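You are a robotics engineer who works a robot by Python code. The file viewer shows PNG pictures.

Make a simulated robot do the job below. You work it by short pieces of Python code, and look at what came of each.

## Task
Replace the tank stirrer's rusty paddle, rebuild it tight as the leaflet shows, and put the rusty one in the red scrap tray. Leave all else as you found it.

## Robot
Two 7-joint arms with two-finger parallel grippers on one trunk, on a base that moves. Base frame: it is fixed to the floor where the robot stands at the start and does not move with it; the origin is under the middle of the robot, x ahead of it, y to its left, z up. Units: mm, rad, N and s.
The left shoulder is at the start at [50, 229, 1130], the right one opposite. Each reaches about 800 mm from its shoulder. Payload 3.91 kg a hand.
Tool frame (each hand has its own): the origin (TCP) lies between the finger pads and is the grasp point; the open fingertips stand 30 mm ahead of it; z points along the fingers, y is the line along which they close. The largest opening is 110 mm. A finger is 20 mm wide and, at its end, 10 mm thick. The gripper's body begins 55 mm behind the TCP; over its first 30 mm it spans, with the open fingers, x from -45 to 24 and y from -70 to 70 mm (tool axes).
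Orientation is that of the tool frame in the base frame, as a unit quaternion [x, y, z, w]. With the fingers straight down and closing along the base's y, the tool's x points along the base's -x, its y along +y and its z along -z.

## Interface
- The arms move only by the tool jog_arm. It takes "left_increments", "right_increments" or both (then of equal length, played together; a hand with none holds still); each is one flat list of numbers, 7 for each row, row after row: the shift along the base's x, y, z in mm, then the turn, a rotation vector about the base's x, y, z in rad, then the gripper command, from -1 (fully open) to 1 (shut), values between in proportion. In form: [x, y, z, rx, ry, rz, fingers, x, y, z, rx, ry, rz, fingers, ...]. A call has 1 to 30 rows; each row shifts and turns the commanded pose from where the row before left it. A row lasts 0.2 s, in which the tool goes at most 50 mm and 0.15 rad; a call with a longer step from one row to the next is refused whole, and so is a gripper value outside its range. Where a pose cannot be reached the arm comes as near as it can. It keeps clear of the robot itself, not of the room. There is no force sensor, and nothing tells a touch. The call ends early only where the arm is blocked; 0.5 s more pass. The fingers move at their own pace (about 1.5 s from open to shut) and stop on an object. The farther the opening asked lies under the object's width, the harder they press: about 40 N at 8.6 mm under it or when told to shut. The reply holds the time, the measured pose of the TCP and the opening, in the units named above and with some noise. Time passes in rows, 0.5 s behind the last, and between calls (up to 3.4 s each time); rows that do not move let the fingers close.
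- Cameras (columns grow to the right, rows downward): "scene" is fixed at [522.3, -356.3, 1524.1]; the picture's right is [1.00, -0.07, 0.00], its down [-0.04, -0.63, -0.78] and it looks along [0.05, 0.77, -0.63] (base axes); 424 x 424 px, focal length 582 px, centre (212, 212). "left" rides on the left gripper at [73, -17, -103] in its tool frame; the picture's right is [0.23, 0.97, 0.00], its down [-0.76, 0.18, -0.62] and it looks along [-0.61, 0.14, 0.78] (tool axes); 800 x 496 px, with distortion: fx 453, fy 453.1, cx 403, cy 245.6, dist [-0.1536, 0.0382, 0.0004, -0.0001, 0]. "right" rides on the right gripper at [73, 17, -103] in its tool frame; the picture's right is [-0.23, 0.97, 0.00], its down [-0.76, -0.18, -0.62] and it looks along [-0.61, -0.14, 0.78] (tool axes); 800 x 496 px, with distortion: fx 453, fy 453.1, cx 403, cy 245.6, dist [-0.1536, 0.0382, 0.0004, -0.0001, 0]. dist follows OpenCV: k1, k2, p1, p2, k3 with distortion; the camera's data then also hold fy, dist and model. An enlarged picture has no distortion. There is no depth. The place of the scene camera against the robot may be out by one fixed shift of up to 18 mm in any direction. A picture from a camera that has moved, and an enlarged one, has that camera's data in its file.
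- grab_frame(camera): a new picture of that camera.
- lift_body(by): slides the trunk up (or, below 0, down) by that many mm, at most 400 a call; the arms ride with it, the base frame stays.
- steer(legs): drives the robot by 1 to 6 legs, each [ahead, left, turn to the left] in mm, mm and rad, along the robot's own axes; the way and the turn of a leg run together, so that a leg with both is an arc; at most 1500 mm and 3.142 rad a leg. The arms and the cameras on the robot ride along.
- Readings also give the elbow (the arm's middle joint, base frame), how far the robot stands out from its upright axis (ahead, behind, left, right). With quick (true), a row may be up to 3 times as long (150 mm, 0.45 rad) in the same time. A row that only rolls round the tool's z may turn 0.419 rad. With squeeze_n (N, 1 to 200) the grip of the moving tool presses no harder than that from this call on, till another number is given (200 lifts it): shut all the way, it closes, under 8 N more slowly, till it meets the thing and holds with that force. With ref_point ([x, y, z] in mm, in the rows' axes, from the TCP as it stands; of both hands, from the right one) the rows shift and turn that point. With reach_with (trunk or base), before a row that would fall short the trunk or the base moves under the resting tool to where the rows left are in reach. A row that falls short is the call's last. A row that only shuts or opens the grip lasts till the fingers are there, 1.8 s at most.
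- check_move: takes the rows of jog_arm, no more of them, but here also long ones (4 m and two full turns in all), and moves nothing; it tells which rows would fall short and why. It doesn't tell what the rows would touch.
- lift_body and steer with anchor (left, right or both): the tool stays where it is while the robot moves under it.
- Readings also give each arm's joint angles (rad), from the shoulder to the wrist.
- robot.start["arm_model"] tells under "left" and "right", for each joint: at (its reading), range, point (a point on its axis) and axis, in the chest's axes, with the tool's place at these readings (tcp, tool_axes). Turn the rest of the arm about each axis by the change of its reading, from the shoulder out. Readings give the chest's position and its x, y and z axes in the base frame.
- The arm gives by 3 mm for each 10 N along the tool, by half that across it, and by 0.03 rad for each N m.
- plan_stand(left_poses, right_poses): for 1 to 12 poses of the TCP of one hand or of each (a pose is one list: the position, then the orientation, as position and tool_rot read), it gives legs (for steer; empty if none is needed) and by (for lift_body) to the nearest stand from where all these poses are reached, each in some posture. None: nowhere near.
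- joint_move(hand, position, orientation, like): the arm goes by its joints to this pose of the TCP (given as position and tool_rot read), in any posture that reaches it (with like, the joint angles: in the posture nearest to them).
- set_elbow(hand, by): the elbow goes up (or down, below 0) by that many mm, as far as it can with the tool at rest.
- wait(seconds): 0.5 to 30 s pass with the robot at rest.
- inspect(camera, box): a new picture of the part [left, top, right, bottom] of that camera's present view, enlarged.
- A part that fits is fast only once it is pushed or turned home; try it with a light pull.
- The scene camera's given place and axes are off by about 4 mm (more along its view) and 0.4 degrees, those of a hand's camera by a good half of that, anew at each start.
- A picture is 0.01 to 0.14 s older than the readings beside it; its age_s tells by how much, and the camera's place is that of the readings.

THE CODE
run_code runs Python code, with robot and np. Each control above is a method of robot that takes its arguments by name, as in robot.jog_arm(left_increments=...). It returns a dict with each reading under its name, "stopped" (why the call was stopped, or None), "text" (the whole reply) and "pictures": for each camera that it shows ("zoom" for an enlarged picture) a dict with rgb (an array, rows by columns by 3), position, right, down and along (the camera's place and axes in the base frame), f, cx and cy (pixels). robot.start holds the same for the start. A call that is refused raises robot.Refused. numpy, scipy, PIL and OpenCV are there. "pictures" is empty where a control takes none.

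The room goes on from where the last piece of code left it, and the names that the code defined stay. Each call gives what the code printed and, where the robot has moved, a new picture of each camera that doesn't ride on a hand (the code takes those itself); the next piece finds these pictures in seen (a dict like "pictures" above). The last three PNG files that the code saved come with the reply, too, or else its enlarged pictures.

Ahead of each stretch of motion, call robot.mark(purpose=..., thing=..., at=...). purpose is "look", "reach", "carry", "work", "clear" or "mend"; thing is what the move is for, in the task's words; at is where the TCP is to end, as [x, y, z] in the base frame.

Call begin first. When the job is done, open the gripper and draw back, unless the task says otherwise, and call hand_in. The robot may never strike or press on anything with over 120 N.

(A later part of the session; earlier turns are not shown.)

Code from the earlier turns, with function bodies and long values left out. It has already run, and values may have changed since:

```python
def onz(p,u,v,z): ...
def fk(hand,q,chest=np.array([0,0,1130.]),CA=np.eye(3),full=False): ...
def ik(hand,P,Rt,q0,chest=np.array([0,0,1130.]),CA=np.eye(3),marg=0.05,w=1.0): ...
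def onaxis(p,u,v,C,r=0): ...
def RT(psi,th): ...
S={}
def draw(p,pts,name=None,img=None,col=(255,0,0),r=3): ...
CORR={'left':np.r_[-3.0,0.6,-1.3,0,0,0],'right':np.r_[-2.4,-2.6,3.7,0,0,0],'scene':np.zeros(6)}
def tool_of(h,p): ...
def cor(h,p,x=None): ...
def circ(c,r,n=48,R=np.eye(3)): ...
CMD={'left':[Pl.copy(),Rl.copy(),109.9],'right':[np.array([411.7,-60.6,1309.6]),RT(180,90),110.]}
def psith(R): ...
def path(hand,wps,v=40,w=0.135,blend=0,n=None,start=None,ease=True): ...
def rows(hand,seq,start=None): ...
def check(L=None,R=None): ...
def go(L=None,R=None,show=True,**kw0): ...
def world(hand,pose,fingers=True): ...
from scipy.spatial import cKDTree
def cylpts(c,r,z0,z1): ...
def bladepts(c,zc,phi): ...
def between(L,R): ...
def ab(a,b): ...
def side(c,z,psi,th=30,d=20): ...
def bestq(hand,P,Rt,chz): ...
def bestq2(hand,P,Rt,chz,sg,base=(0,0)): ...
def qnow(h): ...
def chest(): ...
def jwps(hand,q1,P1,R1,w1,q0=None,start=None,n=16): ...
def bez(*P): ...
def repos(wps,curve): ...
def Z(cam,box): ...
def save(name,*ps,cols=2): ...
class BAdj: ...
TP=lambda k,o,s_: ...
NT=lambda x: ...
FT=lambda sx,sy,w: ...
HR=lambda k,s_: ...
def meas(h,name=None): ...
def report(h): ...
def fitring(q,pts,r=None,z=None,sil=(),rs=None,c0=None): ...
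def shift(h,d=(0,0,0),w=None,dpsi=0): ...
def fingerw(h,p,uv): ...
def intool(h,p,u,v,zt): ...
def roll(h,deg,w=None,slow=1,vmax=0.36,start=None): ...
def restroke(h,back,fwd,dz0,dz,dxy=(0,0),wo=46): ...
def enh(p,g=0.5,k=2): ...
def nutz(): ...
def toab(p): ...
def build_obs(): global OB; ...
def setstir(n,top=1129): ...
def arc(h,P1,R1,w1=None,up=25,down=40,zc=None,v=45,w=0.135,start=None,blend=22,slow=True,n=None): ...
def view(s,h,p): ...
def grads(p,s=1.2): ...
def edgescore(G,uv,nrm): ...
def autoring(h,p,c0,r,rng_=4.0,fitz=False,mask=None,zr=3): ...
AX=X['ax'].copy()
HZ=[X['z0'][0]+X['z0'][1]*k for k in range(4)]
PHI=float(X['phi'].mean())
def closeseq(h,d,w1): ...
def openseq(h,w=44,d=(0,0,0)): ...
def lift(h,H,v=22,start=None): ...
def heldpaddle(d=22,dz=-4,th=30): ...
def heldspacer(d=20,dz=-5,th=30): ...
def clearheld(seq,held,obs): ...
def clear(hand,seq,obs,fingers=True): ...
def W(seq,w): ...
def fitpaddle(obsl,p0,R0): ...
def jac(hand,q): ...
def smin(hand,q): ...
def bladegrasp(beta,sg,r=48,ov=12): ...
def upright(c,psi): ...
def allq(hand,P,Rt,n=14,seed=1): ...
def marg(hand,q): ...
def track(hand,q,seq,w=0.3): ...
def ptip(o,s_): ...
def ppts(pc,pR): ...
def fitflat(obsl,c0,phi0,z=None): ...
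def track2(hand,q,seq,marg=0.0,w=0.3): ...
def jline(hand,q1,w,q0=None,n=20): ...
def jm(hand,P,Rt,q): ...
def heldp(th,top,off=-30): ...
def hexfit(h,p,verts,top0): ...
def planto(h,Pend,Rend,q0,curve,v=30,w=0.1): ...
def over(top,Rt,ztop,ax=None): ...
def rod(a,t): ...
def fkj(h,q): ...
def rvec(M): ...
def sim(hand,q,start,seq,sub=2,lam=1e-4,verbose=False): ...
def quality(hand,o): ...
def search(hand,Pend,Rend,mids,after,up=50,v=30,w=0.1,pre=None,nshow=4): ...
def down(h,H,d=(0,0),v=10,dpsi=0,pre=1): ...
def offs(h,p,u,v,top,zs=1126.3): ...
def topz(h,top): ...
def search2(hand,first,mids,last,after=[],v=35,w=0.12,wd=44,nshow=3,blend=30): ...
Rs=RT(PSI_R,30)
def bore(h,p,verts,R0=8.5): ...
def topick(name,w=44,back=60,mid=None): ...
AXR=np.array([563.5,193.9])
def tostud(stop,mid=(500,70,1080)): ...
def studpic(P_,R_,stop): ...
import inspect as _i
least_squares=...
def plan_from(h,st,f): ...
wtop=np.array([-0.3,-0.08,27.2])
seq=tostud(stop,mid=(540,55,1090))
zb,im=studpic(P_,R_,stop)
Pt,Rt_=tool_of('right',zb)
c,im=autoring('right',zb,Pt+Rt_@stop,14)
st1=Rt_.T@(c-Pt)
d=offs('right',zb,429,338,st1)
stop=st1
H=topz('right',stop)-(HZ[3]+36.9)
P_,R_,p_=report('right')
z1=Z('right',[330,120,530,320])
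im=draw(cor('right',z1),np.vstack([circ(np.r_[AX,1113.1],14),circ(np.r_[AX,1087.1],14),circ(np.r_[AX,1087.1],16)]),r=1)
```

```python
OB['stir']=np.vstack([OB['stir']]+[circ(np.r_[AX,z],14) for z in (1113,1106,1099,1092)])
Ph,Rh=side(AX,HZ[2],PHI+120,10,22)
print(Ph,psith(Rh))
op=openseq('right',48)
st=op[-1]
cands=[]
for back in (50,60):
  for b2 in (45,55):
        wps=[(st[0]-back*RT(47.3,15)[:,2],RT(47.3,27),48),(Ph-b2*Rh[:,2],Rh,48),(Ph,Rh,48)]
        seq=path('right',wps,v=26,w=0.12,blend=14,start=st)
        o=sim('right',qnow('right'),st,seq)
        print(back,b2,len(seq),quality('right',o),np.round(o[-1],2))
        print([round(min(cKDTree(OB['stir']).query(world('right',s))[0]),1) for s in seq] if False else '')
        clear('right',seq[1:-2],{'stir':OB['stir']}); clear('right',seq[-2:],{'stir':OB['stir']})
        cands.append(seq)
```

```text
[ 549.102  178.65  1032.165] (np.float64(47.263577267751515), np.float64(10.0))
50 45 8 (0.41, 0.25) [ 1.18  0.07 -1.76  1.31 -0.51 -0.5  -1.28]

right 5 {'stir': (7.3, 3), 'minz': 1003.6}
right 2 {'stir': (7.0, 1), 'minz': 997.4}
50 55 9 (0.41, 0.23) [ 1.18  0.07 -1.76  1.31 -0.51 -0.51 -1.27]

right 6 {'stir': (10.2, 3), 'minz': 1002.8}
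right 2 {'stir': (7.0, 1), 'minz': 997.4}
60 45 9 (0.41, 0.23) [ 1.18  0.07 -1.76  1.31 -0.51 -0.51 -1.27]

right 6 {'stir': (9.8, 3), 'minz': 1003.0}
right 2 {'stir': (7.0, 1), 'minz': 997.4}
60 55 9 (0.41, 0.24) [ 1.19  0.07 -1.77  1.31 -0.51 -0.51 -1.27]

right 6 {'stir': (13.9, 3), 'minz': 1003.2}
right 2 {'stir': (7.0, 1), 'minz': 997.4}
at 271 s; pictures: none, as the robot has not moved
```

```python
wps=[(st[0]-60*RT(47.3,15)[:,2],RT(47.3,27),48),(Ph-55*Rh[:,2],Rh,48),(Ph,Rh,48)]
seq=path('right',wps,v=21,w=0.1,blend=14,start=st)
clear('right',seq[1:-2],{'stir':OB['stir']})
robot.mark(purpose="clear", thing="fourth spacer", at=[float(x) for x in wps[0][0]])
go(R=op)
check(R=seq)
robot.mark(purpose="reach", thing="stirrer shaft (third paddle's hub), to hold it", at=[float(x) for x in Ph])
go(R=seq)
P_,R_,p_=report('right')
z1=Z('right',[290,80,550,300])
im=draw(cor('right',z1),np.vstack([circ(np.r_[AX,1039.3],16),circ(np.r_[AX,1017.3],16)]),r=1)
save('a.png',im,p_)
```

```text
right 8 {'stir': (13.3, 7), 'minz': 1002.0}
t 272.2 right [ 551.9  181.9 1115.1] err [-0.052  0.243 -0.841] rot err [ 0.001 -0.004 -0.002] w 48.1 q [1.775, -0.035, -2.059, 1.415, 0.593, -0.454, -1.621]
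every row is in reach
t 274.8 right [ 549.1  176.6 1031.3] err [-0.002 -2.05  -0.865] rot err [-0.002  0.002 -0.001] w 48.1 q [1.187, 0.072, -1.768, 1.316, -0.504, -0.51, -1.271]
right cam-pose [ 549.571  177.786 1031.075] err [ 0.469 -0.864 -1.089] rot [-0.001  0.004 -0.003] psi/th [47.08 10.18]
at 275 s; pictures: scene, a.png
```

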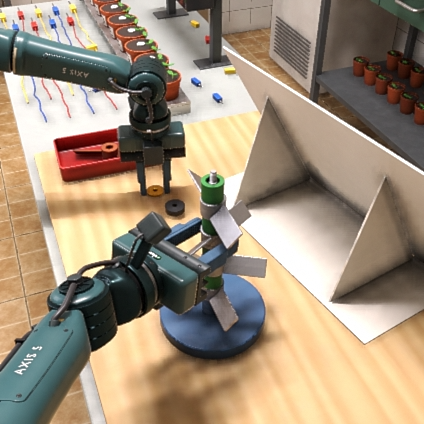

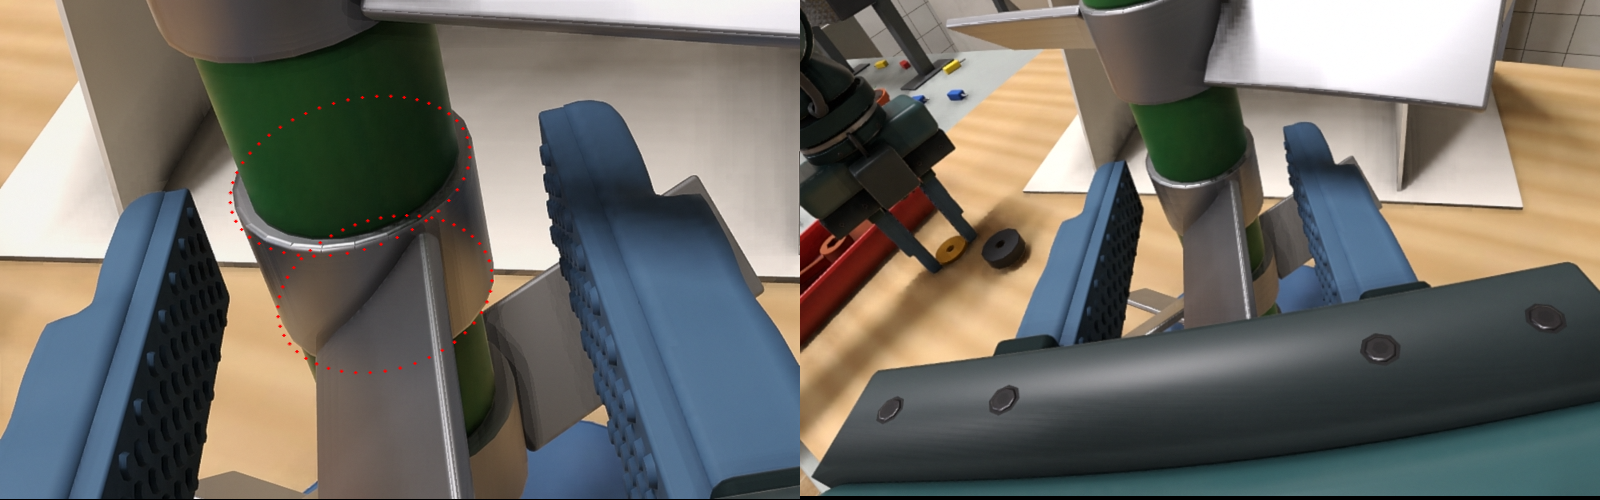

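```python
go(R=closeseq('right',(-0.3,1.0,0.7),38))
report('right')
Rw=RT(122.5,90)
# washer bottom 2.5 mm above the stud top
Pw=over(wtop,Rw,1126.3+2.5+4)
print(Pw)
OB.pop('washer',None)
cands=[]
for psw in (95,110,122.5):
    Rw=RT(psw,90); Pw=over(wtop,Rw,1126.3+2.5+4)
    a=CMD['left']
    wps=[(a[0]+[0,0,45],a[1],0),(np.array([515,330,1165.]),RT((95+psw)/2,90),0),(Pw+[-4,12,22],Rw,0),(Pw,Rw,0)]
    seq=path('left',wps,v=32,w=0.1,blend=25)
    o=sim('left',qnow('left'),a,seq)
    print(psw,len(seq),quality('left',o),np.round(o[-1],2))
    clear('left',W(seq,31),OB); between(seq,[CMD['right']])
    cands.append(seq)
```

```text
t 276.1 right [ 549.   178.3 1032.7] err [ 0.198 -1.35  -0.165] rot err [-0.001  0.003 -0.003] w 32.8 q [1.189, 0.07, -1.768, 1.316, -0.499, -0.511, -1.274]
right cam-pose [ 550.038  177.104 1031.541] err [ 1.236 -2.546 -1.324] rot [-0.002  0.003 -0.004] psi/th [47.06 10.19]
[ 563.712  194.859 1160.   ]
95 16 (0.02, 0.09) [ 1.42  0.47 -1.05  1.24 -1.87  1.94  2.33]
left 16 {'board': (43.2, 4), 'nut': (38.3, 0), 'stir': (12.1, 15), 'table': (14.7, 0), 'minz': 886.7}
between hands 67.9 15
110 16 (0.01, 0.09) [ 1.41  0.47 -1.03  1.24 -1.88  1.95  2.59]
left 16 {'board': (43.8, 4), 'nut': (38.3, 0), 'stir': (12.1, 15), 'table': (14.7, 0), 'minz': 886.7}
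between hands 67.3 15
122.5 16 (0.01, 0.1) [ 1.4   0.47 -1.02  1.24 -1.89  1.96  2.81]
left 16 {'board': (44.4, 4), 'nut': (38.3, 0), 'stir': (12.1, 15), 'table': (14.7, 0), 'minz': 886.7}
between hands 68.1 15
at 276 s; pictures: scene
```

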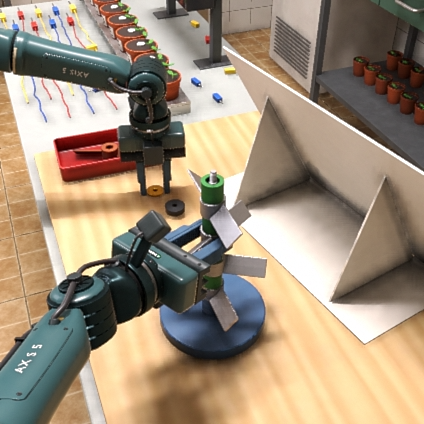

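```python
am=robot.start['arm_model']['left']
print([j['range'] for j in am['joints']] if 'joints' in am else am.keys())
check(L=cands[0]); check(L=cands[2])
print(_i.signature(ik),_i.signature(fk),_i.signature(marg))
print(S['left_elbow'])
for q0 in ([1.42,0.47,-1.05,1.24,-1.87,1.94,2.33],[1.8,0.5,-1.6,1.24,-1.6,1.7,2.3],[2.1,0.5,-2.1,1.24,-1.3,1.5,2.3],[2.3,0.4,-2.4,1.24,-1.0,1.4,2.3]):
    o=sim('left',np.array(q0),[Pw,RT(122.5,90),0],[[Pw,RT(122.5,90),0]]*12)
    print(np.round(o[-1],2))
```

```text
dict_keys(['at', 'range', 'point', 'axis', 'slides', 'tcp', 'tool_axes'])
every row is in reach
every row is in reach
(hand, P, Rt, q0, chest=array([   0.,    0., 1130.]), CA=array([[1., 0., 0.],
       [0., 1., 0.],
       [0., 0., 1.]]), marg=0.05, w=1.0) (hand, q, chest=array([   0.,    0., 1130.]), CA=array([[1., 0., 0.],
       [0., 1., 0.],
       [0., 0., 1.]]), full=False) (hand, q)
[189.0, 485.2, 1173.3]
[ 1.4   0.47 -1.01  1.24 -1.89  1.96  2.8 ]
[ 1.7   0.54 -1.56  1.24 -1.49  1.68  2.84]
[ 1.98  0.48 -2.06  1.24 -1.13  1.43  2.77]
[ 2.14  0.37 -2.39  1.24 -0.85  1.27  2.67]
at 276 s; pictures: scene
```

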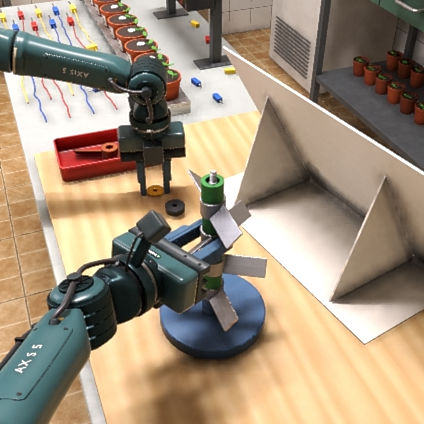

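```python
print(np.round(am['range'],2))
seq=cands[0]
o=sim('left',qnow('left'),CMD['left'],seq)
for s,qq in zip(seq,o): print(np.round(s[0]),np.round(qq,2))
r=robot.check_move(left_increments=rows('left',seq) if False else rows.__call__('left',seq)) if False else None
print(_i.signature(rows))
```

```text
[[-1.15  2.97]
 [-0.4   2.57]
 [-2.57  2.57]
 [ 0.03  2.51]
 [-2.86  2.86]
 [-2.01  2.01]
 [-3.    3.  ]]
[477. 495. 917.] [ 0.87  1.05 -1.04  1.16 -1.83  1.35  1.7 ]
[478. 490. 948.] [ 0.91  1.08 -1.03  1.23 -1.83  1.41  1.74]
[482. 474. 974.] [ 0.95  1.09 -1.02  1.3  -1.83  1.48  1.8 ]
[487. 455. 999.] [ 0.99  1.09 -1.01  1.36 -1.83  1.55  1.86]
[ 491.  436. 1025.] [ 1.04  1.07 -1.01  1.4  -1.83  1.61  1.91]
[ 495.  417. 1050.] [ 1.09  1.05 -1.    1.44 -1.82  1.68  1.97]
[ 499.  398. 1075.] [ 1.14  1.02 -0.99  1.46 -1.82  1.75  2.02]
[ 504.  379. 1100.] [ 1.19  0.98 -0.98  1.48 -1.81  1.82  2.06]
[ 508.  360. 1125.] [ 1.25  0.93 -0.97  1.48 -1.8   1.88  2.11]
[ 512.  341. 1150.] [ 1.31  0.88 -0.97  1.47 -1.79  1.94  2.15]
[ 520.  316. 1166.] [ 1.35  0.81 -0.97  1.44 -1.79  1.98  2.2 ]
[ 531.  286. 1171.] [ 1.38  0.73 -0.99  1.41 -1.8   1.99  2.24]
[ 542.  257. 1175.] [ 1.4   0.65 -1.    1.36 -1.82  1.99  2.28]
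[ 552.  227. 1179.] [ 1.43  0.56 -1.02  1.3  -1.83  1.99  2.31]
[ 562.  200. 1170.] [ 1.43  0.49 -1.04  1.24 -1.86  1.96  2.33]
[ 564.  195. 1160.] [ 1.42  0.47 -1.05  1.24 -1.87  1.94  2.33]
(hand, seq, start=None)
at 276 s; pictures: none, as the robot has not moved
```

```python
Rw=RT(95,90); Pw=over(wtop,Rw,1126.3+4+4)
a=CMD['left']
wps=[(a[0]+[0,0,45],a[1],0),(np.array([515,330,1160.]),Rw,0),(Pw+[-4,12,16],Rw,0),(Pw,Rw,0)]
seq=path('left',wps,v=30,w=0.1,blend=25)
clear('left',W(seq,31),OB); check(L=seq)
robot.mark(purpose="carry", thing="washer", at=[float(x) for x in over(wtop,Rw,1117.2)])
go(L=seq)
P_,R_,p_=report('left')
zl=Z('left',[330,120,450,200])
im=draw(cor('left',zl),np.vstack([circ(np.r_[AX,1126.3],3.15)]),r=1)
save('a.png',im,Z('scene',[180,140,250,210]))
print(S['left_elbow'])
```

```text
left 17 {'board': (43.5, 4), 'nut': (38.4, 0), 'stir': (12.7, 16), 'table': (13.5, 0), 'minz': 885.5}
every row is in reach
t 279.9 left [ 565.1  196.5 1162.3] err [1.241 1.631 0.8  ] rot err [ 0.001 -0.001 -0.001] w 30.8 q [1.583, 0.527, -1.344, 1.229, -1.641, 1.796, 2.353]
left cam-pose [ 564.605  196.901 1163.999] err [0.746 2.033 2.499] rot [ 0.004  0.002 -0.001] psi/th [94.92 89.78]
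[327.5, 366.2, 1289.3]
at 280 s; pictures: scene, a.png
```

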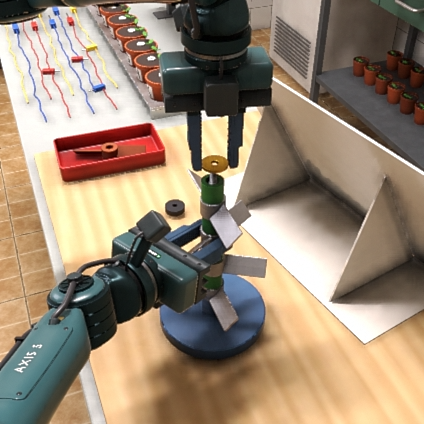

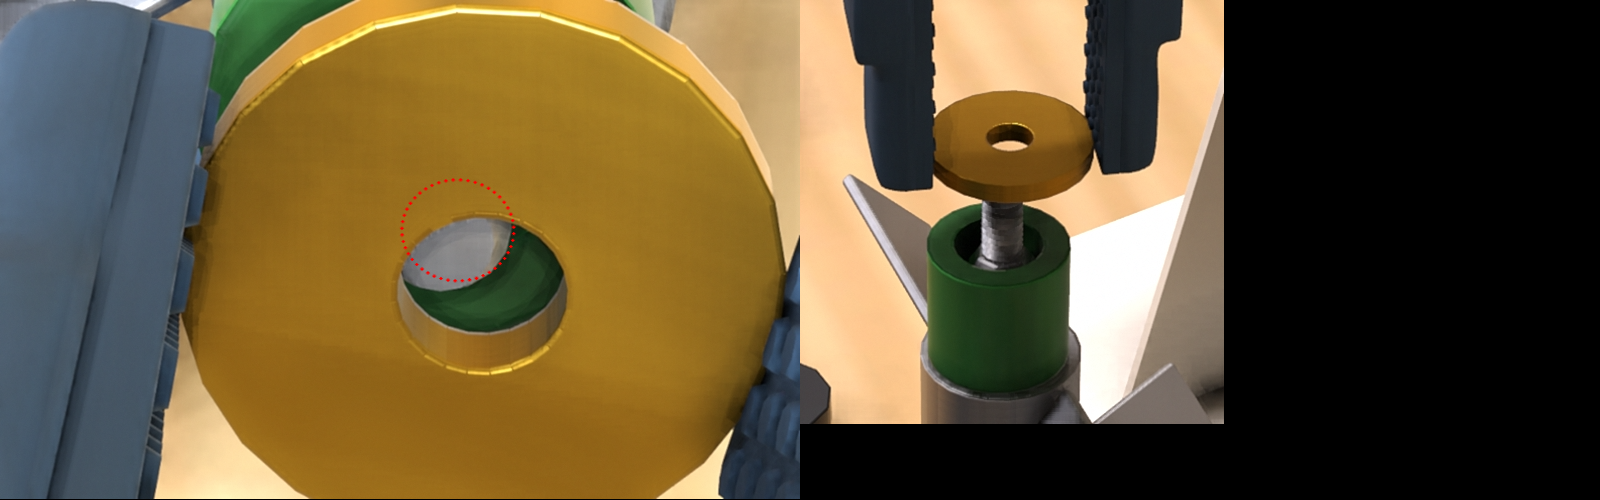

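```python
zs=Z('scene',[190,150,238,198])
zl2=Z('left',[375,140,425,185])
save('a.png',zl2,zs)
ql=cor('left',zl); Pt,Rt_=tool_of('left',zl)
c,im=autoring('left',Z('left',[270,90,510,240]),Pt+Rt_@wtop,16,fitz=True)
print(Pt, Rt_.T@(c-Pt))
print(onz(ql,482,293,c[2]), onz(ql,446,232,1126.3))
```

```text
left ring [ 564.484  196.672 1136.798] score 0.86 in tool [-0.321 -0.099 27.2  ]
[ 564.605  196.901 1163.999] [-0.321 -0.099 27.2  ]
[ 564.547  196.705 1136.798] [ 563.226  194.274 1126.3  ]
at 280 s; pictures: a.png
```

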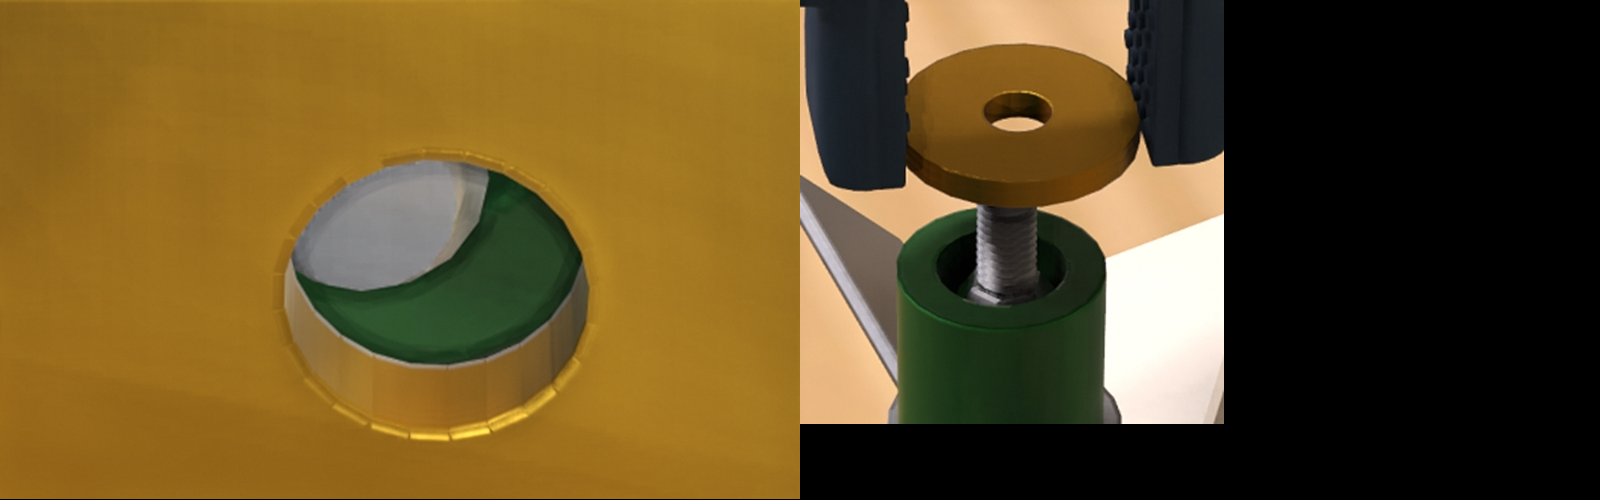

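```python
q2=cor('left',zl2); qs=cor('scene',zs) if 'scene' in CORR else zs
pts=[(450,165),(459,200),(445,240),(420,272),(385,287),(345,290),(305,280)]
sp=onz(qs,201.5,267.5,1113.2); print('spacer by scene',sp, 'stud by scene',onaxis(qs,207,230,AX))
for gap in (7,8.5,10.5,12):
    zS=c[2]-gap
    X=np.array([onz(q2,u,v,zS) for u,v in pts])
    r=least_squares(lambda x:np.hypot(X[:,0]-x[0],X[:,1]-x[1])-3.15,[563,194])
    hc=onz(q2,438,295,c[2])
    ws=onz(qs,218,111,1126.3+gap)
    print(gap,'hand: washer-stud',(hc[:2]-r.x).round(2),np.abs(r.fun).max().round(2),' scene: washer-spacer',(ws-sp)[:2].round(2))
```

```text
spacer by scene [ 563.088  194.869 1113.2  ] stud by scene [ 563.768  194.565 1119.495]
7 hand: washer-stud [2.24 1.32] 0.06  scene: washer-spacer [2.57 7.1 ]
8.5 hand: washer-stud [1.98 2.1 ] 0.07  scene: washer-spacer [2.41 4.9 ]
10.5 hand: washer-stud [1.63 3.13] 0.08  scene: washer-spacer [2.19 1.98]
12 hand: washer-stud [1.37 3.91] 0.11  scene: washer-spacer [ 2.02 -0.21]
at 280 s; pictures: none, as the robot has not moved
```

```python
go(L=down('left',4.2,(-1.6,-2.6),v=4))
P_,R_,p_=report('left')
zs=Z('scene',[190,150,238,198])
zl2=Z('left',[375,140,425,185])
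save('a.png',zl2,zs)
```

```text
t 281.0 left [ 563.6  193.2 1157.2] err [ 1.341  0.931 -0.1  ] rot err [ 0.001  0.001 -0.001] w 30.8 q [1.574, 0.527, -1.346, 1.241, -1.642, 1.789, 2.363]
left cam-pose [ 562.788  194.064 1156.821] err [ 0.529  1.796 -0.479] rot [ 0.003  0.002 -0.001] psi/th [94.93 89.81]
at 281 s; pictures: scene, a.png
```

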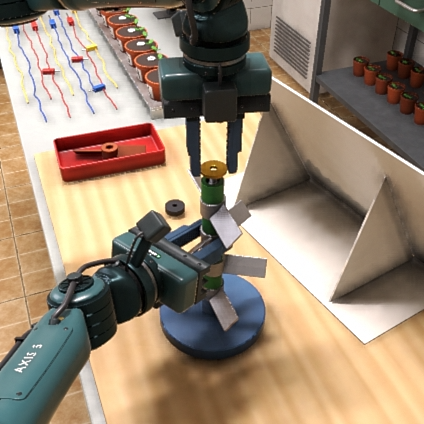

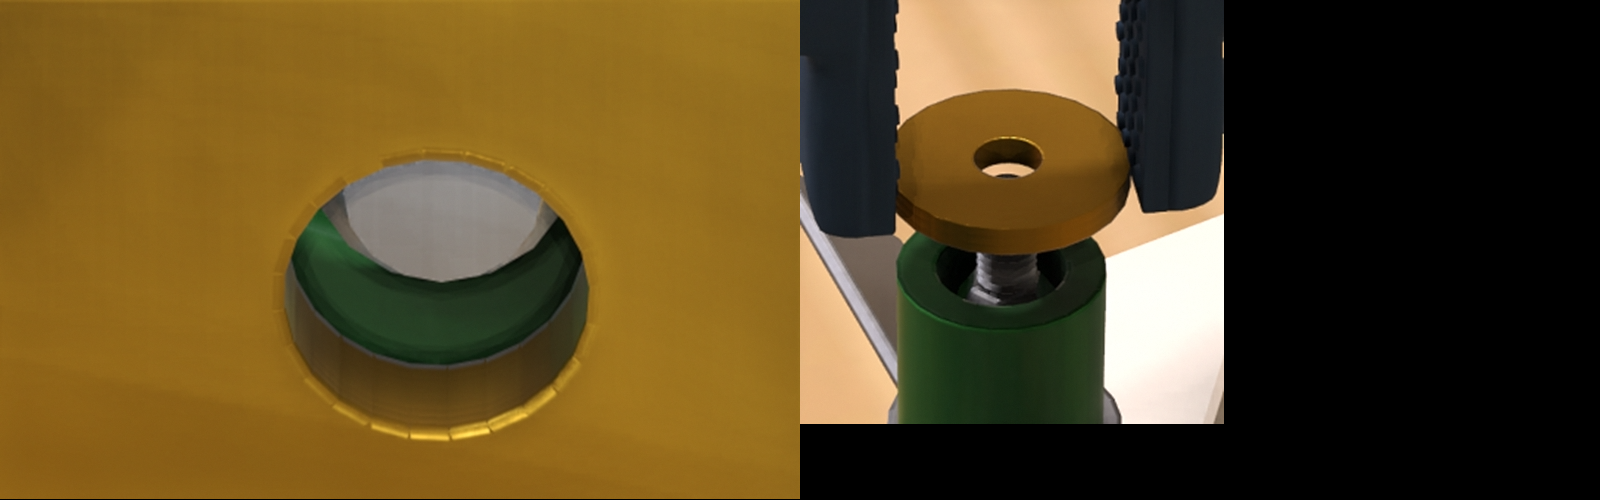

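```python
def both(pts,hc_px,ws_px,top,gaps,zl2,zs):
    q2=cor('left',zl2); qs=cor('scene',zs) if 'scene' in CORR else zs
    Pt,Rt_=tool_of('left',zl2); c=Pt+Rt_@top
    for gap in gaps:
        X=np.array([onz(q2,u,v,c[2]-gap) for u,v in pts])
        r=least_squares(lambda x:np.hypot(X[:,0]-x[0],X[:,1]-x[1])-3.15,[563,194])
        hc=onz(q2,*hc_px,c[2]); ws=onz(qs,*ws_px,1126.3+gap)
        print(gap,'hand',(hc[:2]-r.x).round(2),np.abs(r.fun).max().round(2),' scene',(ws[:2]-AX).round(2))
both([(343,200),(352,230),(378,262),(442,281),(497,268),(535,238),(543,205)],(438,295),(208.5,157),wtop,(4,5,6,7),zl2,zs)
```

```text
4 hand [ 0.25 -1.41] 0.12  scene [0.19 1.26]
5 hand [ 0.08 -0.88] 0.1  scene [ 0.09 -0.17]
6 hand [-0.09 -0.35] 0.09  scene [-0.01 -1.61]
7 hand [-0.27  0.17] 0.09  scene [-0.12 -3.04]
at 281 s; pictures: none, as the robot has not moved
```

```python
go(L=down('left',14.4,(0,0.5),v=5))
P_,R_,p_=report('left')
zs=Z('scene',[190,150,238,198])
zl2=Z('left',[300,110,480,230])
save('a.png',zl2,zs)
```

```text
t 282.4 left [ 564.4  194.9 1144.3] err [2.141 2.131 1.4  ] rot err [ 0.001 -0.001 -0.001] w 30.8 q [1.552, 0.532, -1.354, 1.248, -1.655, 1.763, 2.361]
left cam-pose [ 563.988  194.189 1142.772] err [ 1.729  1.42  -0.128] rot [ 0.002  0.002 -0.001] psi/th [94.93 89.85]
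at 282 s; pictures: scene, a.png
```

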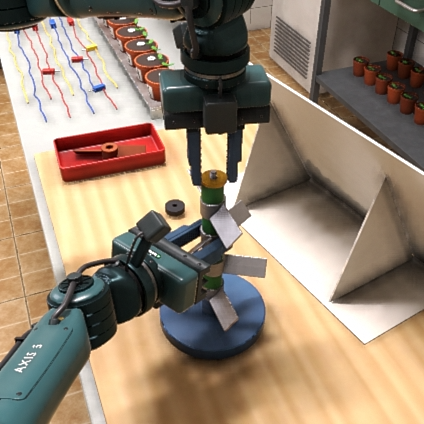

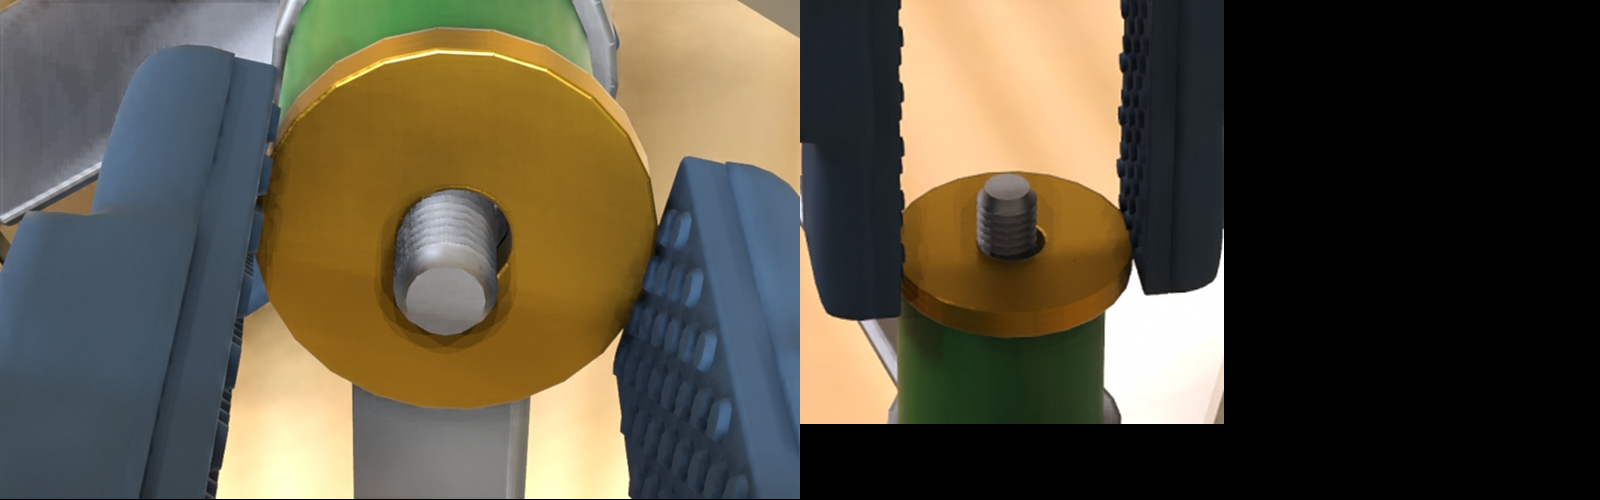

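```python
op=openseq('left',48)
st=op[-1]
Rn=RT(122.5,90); Pn=np.array([514.7,434.0,905.0])
wps=[(st[0]+[0,3,26],st[1],48),(np.array([530,330,1130.]),RT(110,90),50),(Pn+[0,-12,75],Rn,50),(Pn+[0,0,20],Rn,50)]
seq=path('left',wps,v=34,w=0.1,blend=20,start=st)
o=sim('left',qnow('left'),st,seq)
print(len(seq),quality('left',o),np.round(o[-1],2))
for s in seq: print(np.round(s[0]),end=' ')
clear('left',seq,OB); between(seq,[CMD['right']])
```

```text
13 (0.21, 0.08) [ 1.14  0.95 -1.42  1.15 -1.72  1.29  2.33]
[ 562.  196. 1159.] [ 555.  226. 1160.] [ 548.  257. 1151.] [ 540.  288. 1142.] [ 533.  318. 1133.] [ 528.  342. 1111.] [ 525.  359. 1083.] [ 522.  376. 1055.] [ 519.  393. 1027.] [517. 411. 998.] [515. 424. 969.] [515. 432. 936.] [515. 434. 925.] left 13 {'board': (42.8, 12), 'nut': (9.2, 12), 'stir': (17.9, 0), 'table': (23.0, 12), 'minz': 895.0}
between hands 50.8 0
at 282 s; pictures: none, as the robot has not moved
```

```python
robot.mark(purpose="clear", thing="washer", at=[float(x) for x in wps[0][0]])
go(L=op)
check(L=seq)
robot.mark(purpose="reach", thing="nut", at=[float(x) for x in Pn])
go(L=seq)
P_,R_,p_=report('left')
zl=Z('left',[290,80,510,218])
c,im=autoring('left',zl,np.array([514.7,434.5,887.7]),17.6)
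save('a.png',im,Z('scene',[150,150,250,250]))
```

```text
t 283.5 left [ 564.4  194.9 1144.3] err [2.141 2.131 1.4  ] rot err [ 0.001 -0.001 -0.001] w 47.8 q [1.552, 0.532, -1.354, 1.248, -1.655, 1.763, 2.361]
every row is in reach
t 286.5 left [516.5 434.5 927.1] err [1.8 0.5 2.1] rot err [-0.004  0.002  0.   ] w 49.5 q [1.154, 0.951, -1.428, 1.138, -1.703, 1.292, 2.327]
left cam-pose [516.853 436.022 926.369] err [2.153 2.022 1.369] rot [-0.002  0.001 -0.   ] psi/th [122.5   90.08]
left ring [514.296 434.83  887.7  ] score 0.83 in tool [ 0.424 -2.715 38.674]
at 286 s; pictures: scene, a.png
```

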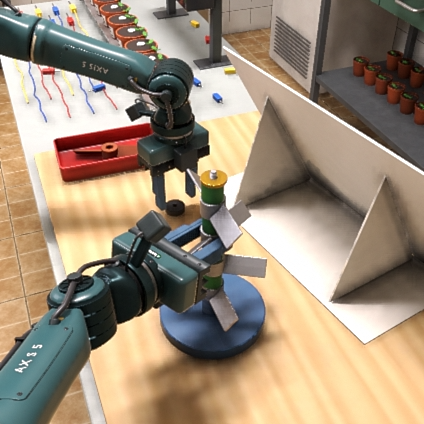

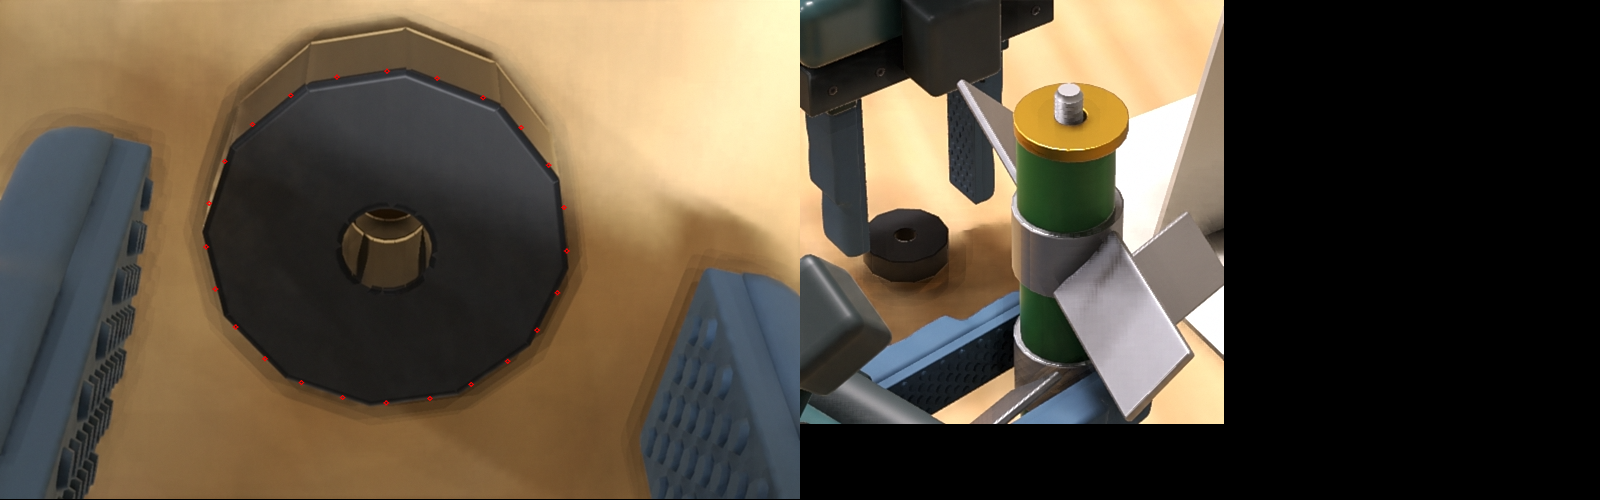

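```python
q=cor('left',zl); Pt,Rt_=tool_of('left',zl)
V=[(405,68),(306,82),(231,146),(203,238),(375,405),(466,394),(533,345),(569,268),(558,180),(497,103)]
for zz in (886,887.7,889):
    X=np.array([onz(q,u,v,zz) for u,v in V])
    r=least_squares(lambda x:np.hypot(X[:,0]-x[0],X[:,1]-x[1])-x[2],[514,434,18])
    a=np.degrees(np.arctan2(X[:,1]-r.x[1],X[:,0]-r.x[0]))
    print(zz,r.x.round(2),np.round((a-122.5)%30,1), Rt_.T@(np.r_[r.x[:2],zz]-Pt))
save('a.png',Z('left',[370,125,420,170]))
```

```text
886 [515.08 434.17  18.24] [7.6 6.6 7.  9.1 8.5 9.3 7.6 7.  7.3 8.5] [-0.555 -2.404 40.375]
887.7 [514.49 434.78  18.02] [7.6 6.6 7.  9.1 8.5 9.3 7.6 7.  7.3 8.5] [ 0.28  -2.574 38.674]
889 [514.04 435.26  17.85] [7.6 6.6 7.  9.1 8.5 9.3 7.6 7.  7.3 8.5] [ 0.919 -2.705 37.373]
at 286 s; pictures: a.png
```

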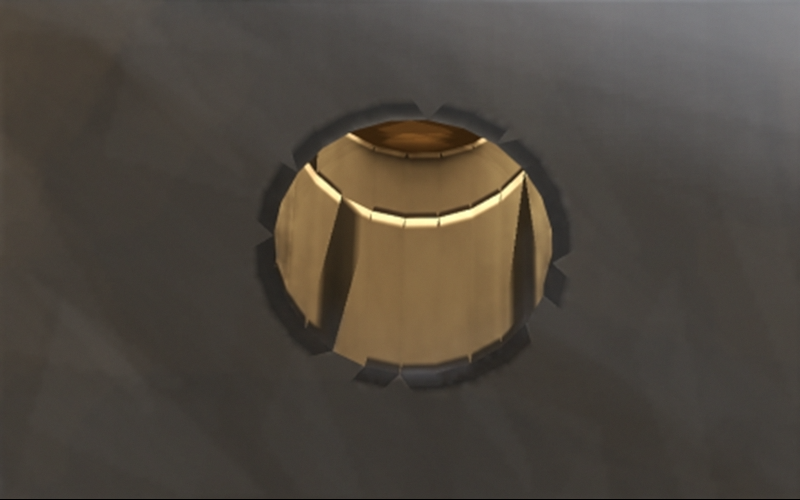

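```python
seq=down('left',20.5,(-2.0,-1.1),v=9,dpsi=-7.2)
go(L=seq)
P_,R_,p_=report('left')
zl=Z('left',[290,100,510,238])
c,im=autoring('left',zl,np.array([514.5,434.8,887.7]),17.6)
save('a.png',im)
```

```text
t 288.1 left [515.  433.  905.1] err [2.3 0.1 0.6] rot err [ 0.002 -0.001  0.005] w 49.5 q [1.119, 0.929, -1.436, 1.11, -1.714, 1.248, 2.203]
left cam-pose [515.587 432.829 905.192] err [ 2.887 -0.071  0.692] rot [0.003 0.001 0.004] psi/th [115.51  89.83]
left ring [514.752 433.473 887.7  ] score 0.81 in tool [ 0.889 -0.482 17.495]
at 288 s; pictures: scene, a.png
```

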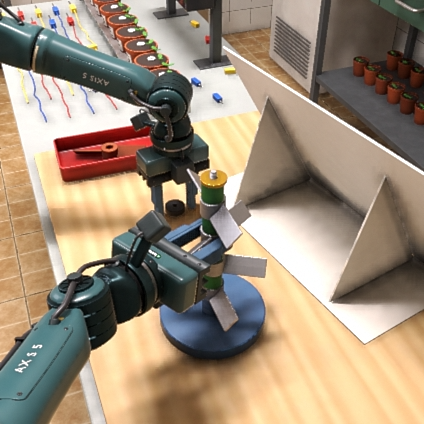

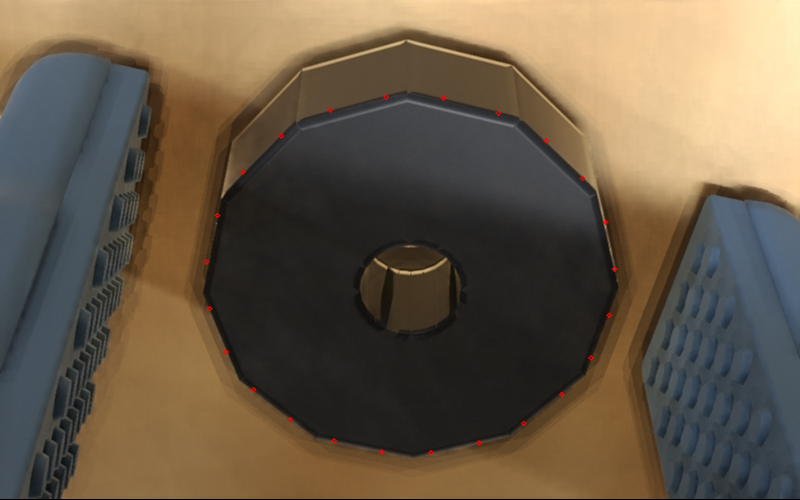

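```python
go(L=closeseq('left',(-0.9,0.7,0),40))
P_,R_,p_=report('left')
zl=Z('left',[290,100,510,238])
c,im=autoring('left',zl,np.array([514.6,433.8,887.7]),17.6)
save('a.png',zl,Z('scene',[150,180,200,230]))
```

```text
t 289.6 left [513.9 434.1 904.5] err [2.1 0.5 0. ] rot err [ 0.002 -0.001  0.005] w 33.3 q [1.119, 0.934, -1.436, 1.112, -1.712, 1.248, 2.201]
left cam-pose [514.145 434.95  905.318] err [2.345 1.35  0.818] rot [0.002 0.001 0.003] psi/th [115.48  89.86]
left ring [514.235 434.473 887.7  ] score 0.75 in tool [-0.514 -0.124 17.617]
at 290 s; pictures: scene, a.png
```

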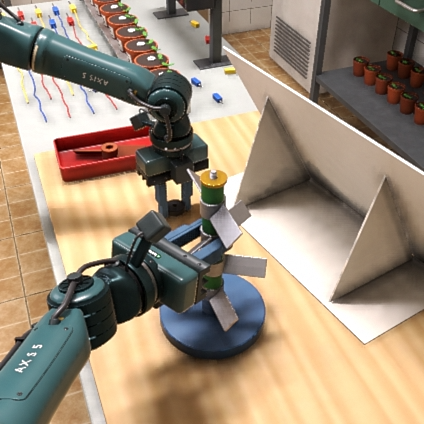

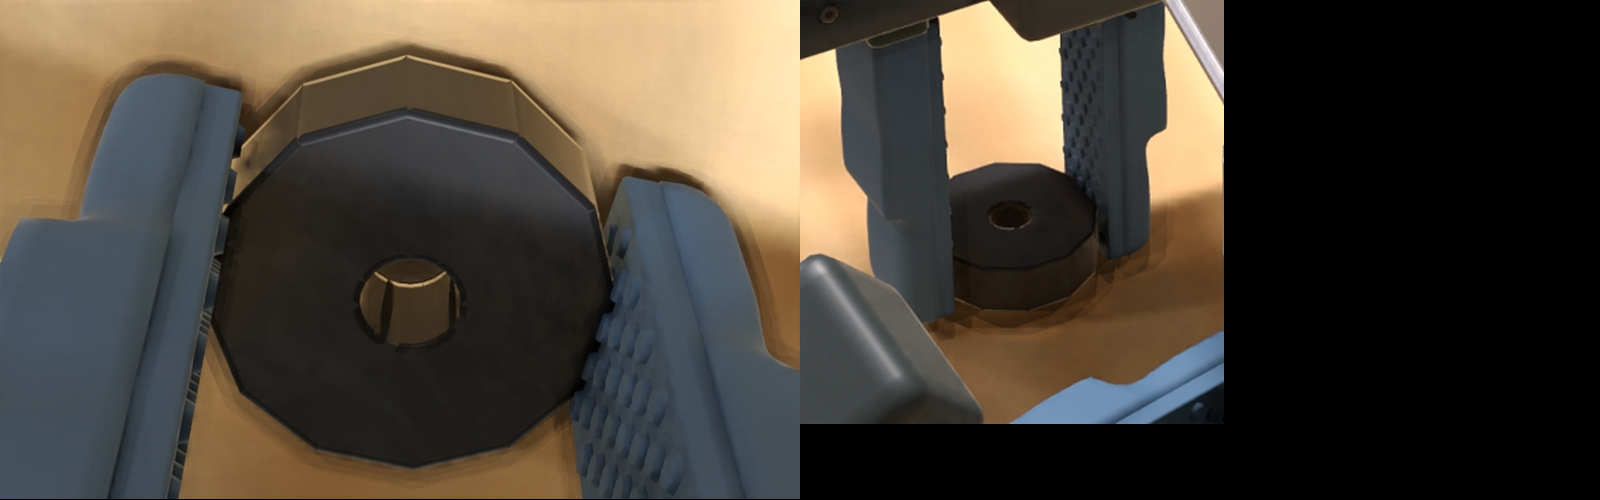

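```python
q=cor('left',zl); Pt,Rt_=tool_of('left',zl)
V=[(408,107),(298,138),(212,310),(243,394),(318,451),(415,469),(512,449),(582,390),(612,302),(596,209),(519,134)]
def fitn(zz):
    X=np.array([onz(q,u,v,zz) for u,v in V])
    r=least_squares(lambda x:np.hypot(X[:,0]-x[0],X[:,1]-x[1])-x[2],[514,434,18])
    a=np.degrees(np.arctan2(X[:,1]-r.x[1],X[:,0]-r.x[0]))
    print(zz,r.x.round(2),np.round(np.mean((a-115.5)%30),1), Rt_.T@(np.r_[r.x[:2],zz]-Pt))
    return Rt_.T@(np.r_[r.x[:2],zz]-Pt)
for zz in (886.5,889): fitn(zz)
ntop=fitn(887.7)
OB.pop('nut',None)
Rn=CMD['left'][1].copy(); Pw=over(ntop,Rn,1126.3+15.6+3.5)+[-1.0,-1.2,-0.8]
a=CMD['left']
wps=[(a[0]+[0,0,45],Rn,0),(np.array([528,345,1160.]),Rn,0),(Pw+[-4,12,14],Rn,0),(Pw,Rn,0)]
seq=path('left',wps,v=30,w=0.1,blend=25)
o=sim('left',qnow('left'),a,seq); print(Pw,len(seq),quality('left',o),np.round(o[-1],2))
clear('left',W(seq,34),OB); check(L=seq)
held=np.vstack([circ(ntop+[0,0,z],18) for z in (0,5,11)]+[circ(ntop+[0,0,15.6],10)])
clearheld(seq,held,OB)
```

```text
886.5 [514.88 433.87  18.1 ] 14.1 [-1.336  0.204 18.815]
889 [513.94 435.04  17.73] 14.1 [ 0.125 -0.145 16.318]
887.7 [514.43 434.43  17.92] 14.1 [-0.635  0.036 17.617]
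[ 562.501  193.921 1162.217] 16 (0.19, 0.07) [ 1.58  0.53 -1.34  1.25 -1.64  1.79  2.72]
left 16 {'board': (46.3, 4), 'stir': (13.1, 15), 'table': (16.9, 0), 'minz': 888.9}
every row is in reach
held {'board': (85.8, 0), 'tray': (133.0, 0), 'pen': (338.5, 15), 'stir': (5.4, 15), 'table': (13.7, 0)}
at 290 s; pictures: scene
```

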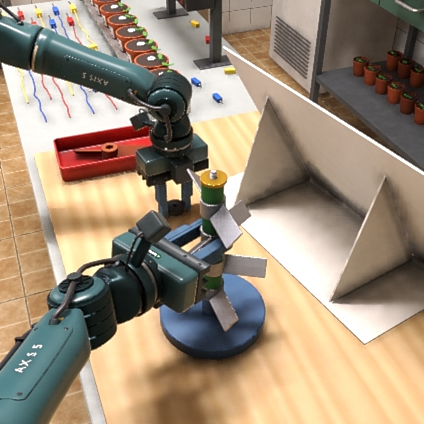

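```python
ntop=np.array([-0.8,0.05,17.9])
robot.mark(purpose="carry", thing="nut", at=[float(x) for x in over(ntop,Rn,1138.7)])
go(L=seq)
P_,R_,p_=report('left')
zl=Z('left',[290,70,530,240])
zs=Z('scene',[186,142,242,198])
im=draw(cor('left',zl),np.vstack([circ(np.r_[AX,1117.2],16),circ(np.r_[AX,1087.1],16)]),r=1)
save('a.png',im,zs)
```

```text
t 293.2 left [ 565.3  193.1 1161.4] err [ 2.799 -0.821 -0.817] rot err [ 0.002 -0.001  0.005] w 33.3 q [1.59, 0.518, -1.347, 1.225, -1.635, 1.796, 2.717]
left cam-pose [ 564.382  193.205 1162.602] err [ 1.881 -0.716  0.386] rot [0.004 0.002 0.004] psi/th [115.5   89.77]
at 293 s; pictures: scene, a.png
```

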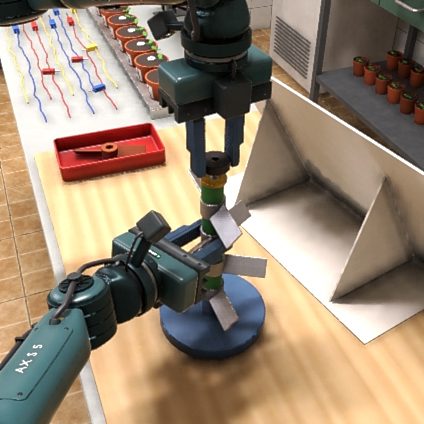

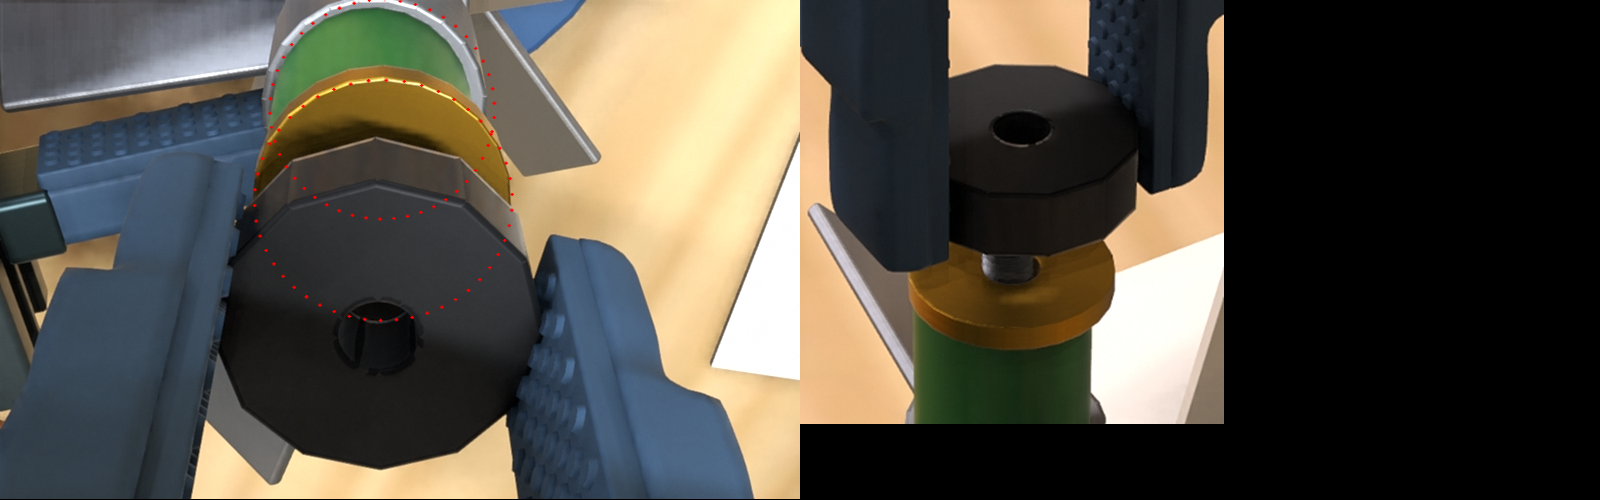

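```python
qs=cor('scene',zs) if 'scene' in CORR else zs
ql=cor('left',zl); Pt,Rt_=tool_of('left',zl); cn=Pt+Rt_@ntop
Wpts=[(109,290),(116,306),(135,319),(170,327),(215,328),(255,322),(291,308),(312,288),(314,270),(305,249)]
X=np.array([onz(qs,u,v,1117.2) for u,v in Wpts]); r=least_squares(lambda x:np.hypot(X[:,0]-x[0],X[:,1]-x[1])-x[2],[564,194,16]); print('washer scene',r.x.round(2),np.abs(r.fun).max())
Wc=r.x[:2]
print('stud scene',onaxis(qs,207.5,265,AX))
zl3=Z('left',[350,85,460,150]); save('a.png',zl3,Z('scene',[195,162,231,198]))
for zt in (1143,1144,1145,1146):
    print(zt,'nut scene',(onz(qs,221,128,zt)[:2]-AX).round(2))
print('nut hand',cn)
```

```text
washer scene [563.46 195.42  16.62] 0.7200198863608769
stud scene [ 563.731  194.568 1118.111]
1143 nut scene [1.88 0.54]
1144 nut scene [ 1.77 -0.94]
1145 nut scene [ 1.66 -2.42]
1146 nut scene [ 1.54 -3.9 ]
nut hand [ 564.739  192.569 1144.699]
at 293 s; pictures: a.png
```

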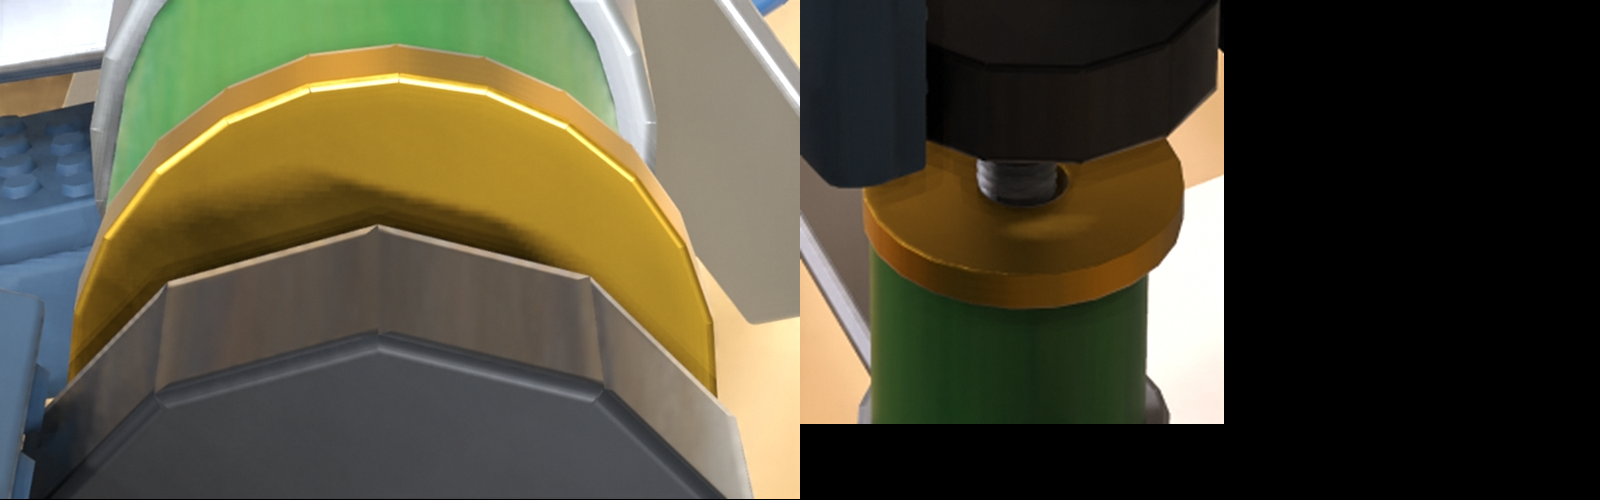

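```python
q3=cor('left',zl3)
WV=[(77,310),(104,238),(157,170),(226,118),(310,87),(398,75),(488,88),(571,124),(639,178),(686,245),(713,320)]
for zt in (1143.5,1144,1144.5,1145,1145.5):
    zw=cn[2]-(zt-1117.0)
    X=np.array([onz(q3,u,v,zw) for u,v in WV]); r=least_squares(lambda x:np.hypot(X[:,0]-x[0],X[:,1]-x[1])-x[2],[564,194,16])
    print(zt,'hand nut-washer',(cn[:2]-r.x[:2]).round(2),'r',r.x[2].round(2),' scene nut-AX',(onz(qs,221,128,zt)[:2]-AX).round(2))
zs3=Z('scene',[195,162,231,198]); qs3=cor('scene',zs3) if 'scene' in CORR else zs3
print('washer hole',onz(qs3,221.5,182,1117.2)[:2]-AX,'stud',onaxis(qs3,216,180,AX))
```

```text
1143.5 hand nut-washer [ 1.42 -2.44] r 15.95  scene nut-AX [ 1.82 -0.2 ]
1144 hand nut-washer [ 1.28 -2.26] r 16.01  scene nut-AX [ 1.77 -0.94]
1144.5 hand nut-washer [ 1.13 -2.08] r 16.06  scene nut-AX [ 1.71 -1.68]
1145 hand nut-washer [ 0.98 -1.9 ] r 16.12  scene nut-AX [ 1.66 -2.42]
1145.5 hand nut-washer [ 0.83 -1.71] r 16.17  scene nut-AX [ 1.6  -3.16]
washer hole [0.431 0.34 ] stud [ 563.665  194.573 1117.707]
at 293 s; pictures: 626_zoom.png
```

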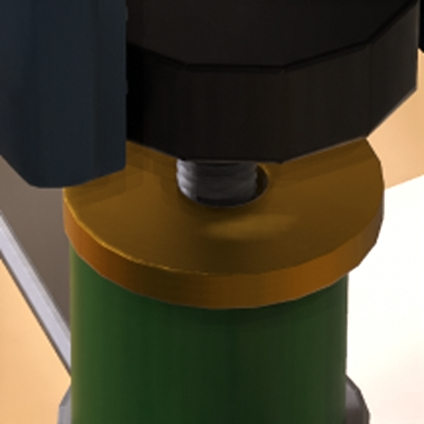

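```python
go(L=down('left',1.6,(-1.75,1.9),v=3))
P_,R_,p_=report('left')
zs=Z('scene',[186,142,242,198]); zl3=Z('left',[350,85,460,150])
save('a.png',zl3,zs)
```

```text
t 294.7 left [ 563.2  195.5 1160.3] err [ 2.449 -0.321 -0.317] rot err [ 0.002 -0.001  0.005] w 33.3 q [1.587, 0.534, -1.347, 1.243, -1.634, 1.798, 2.721]
left cam-pose [ 562.999  196.946 1162.056] err [2.248 1.125 1.44 ] rot [0.001 0.002 0.004] psi/th [115.51  89.9 ]
at 295 s; pictures: scene, a.png
```

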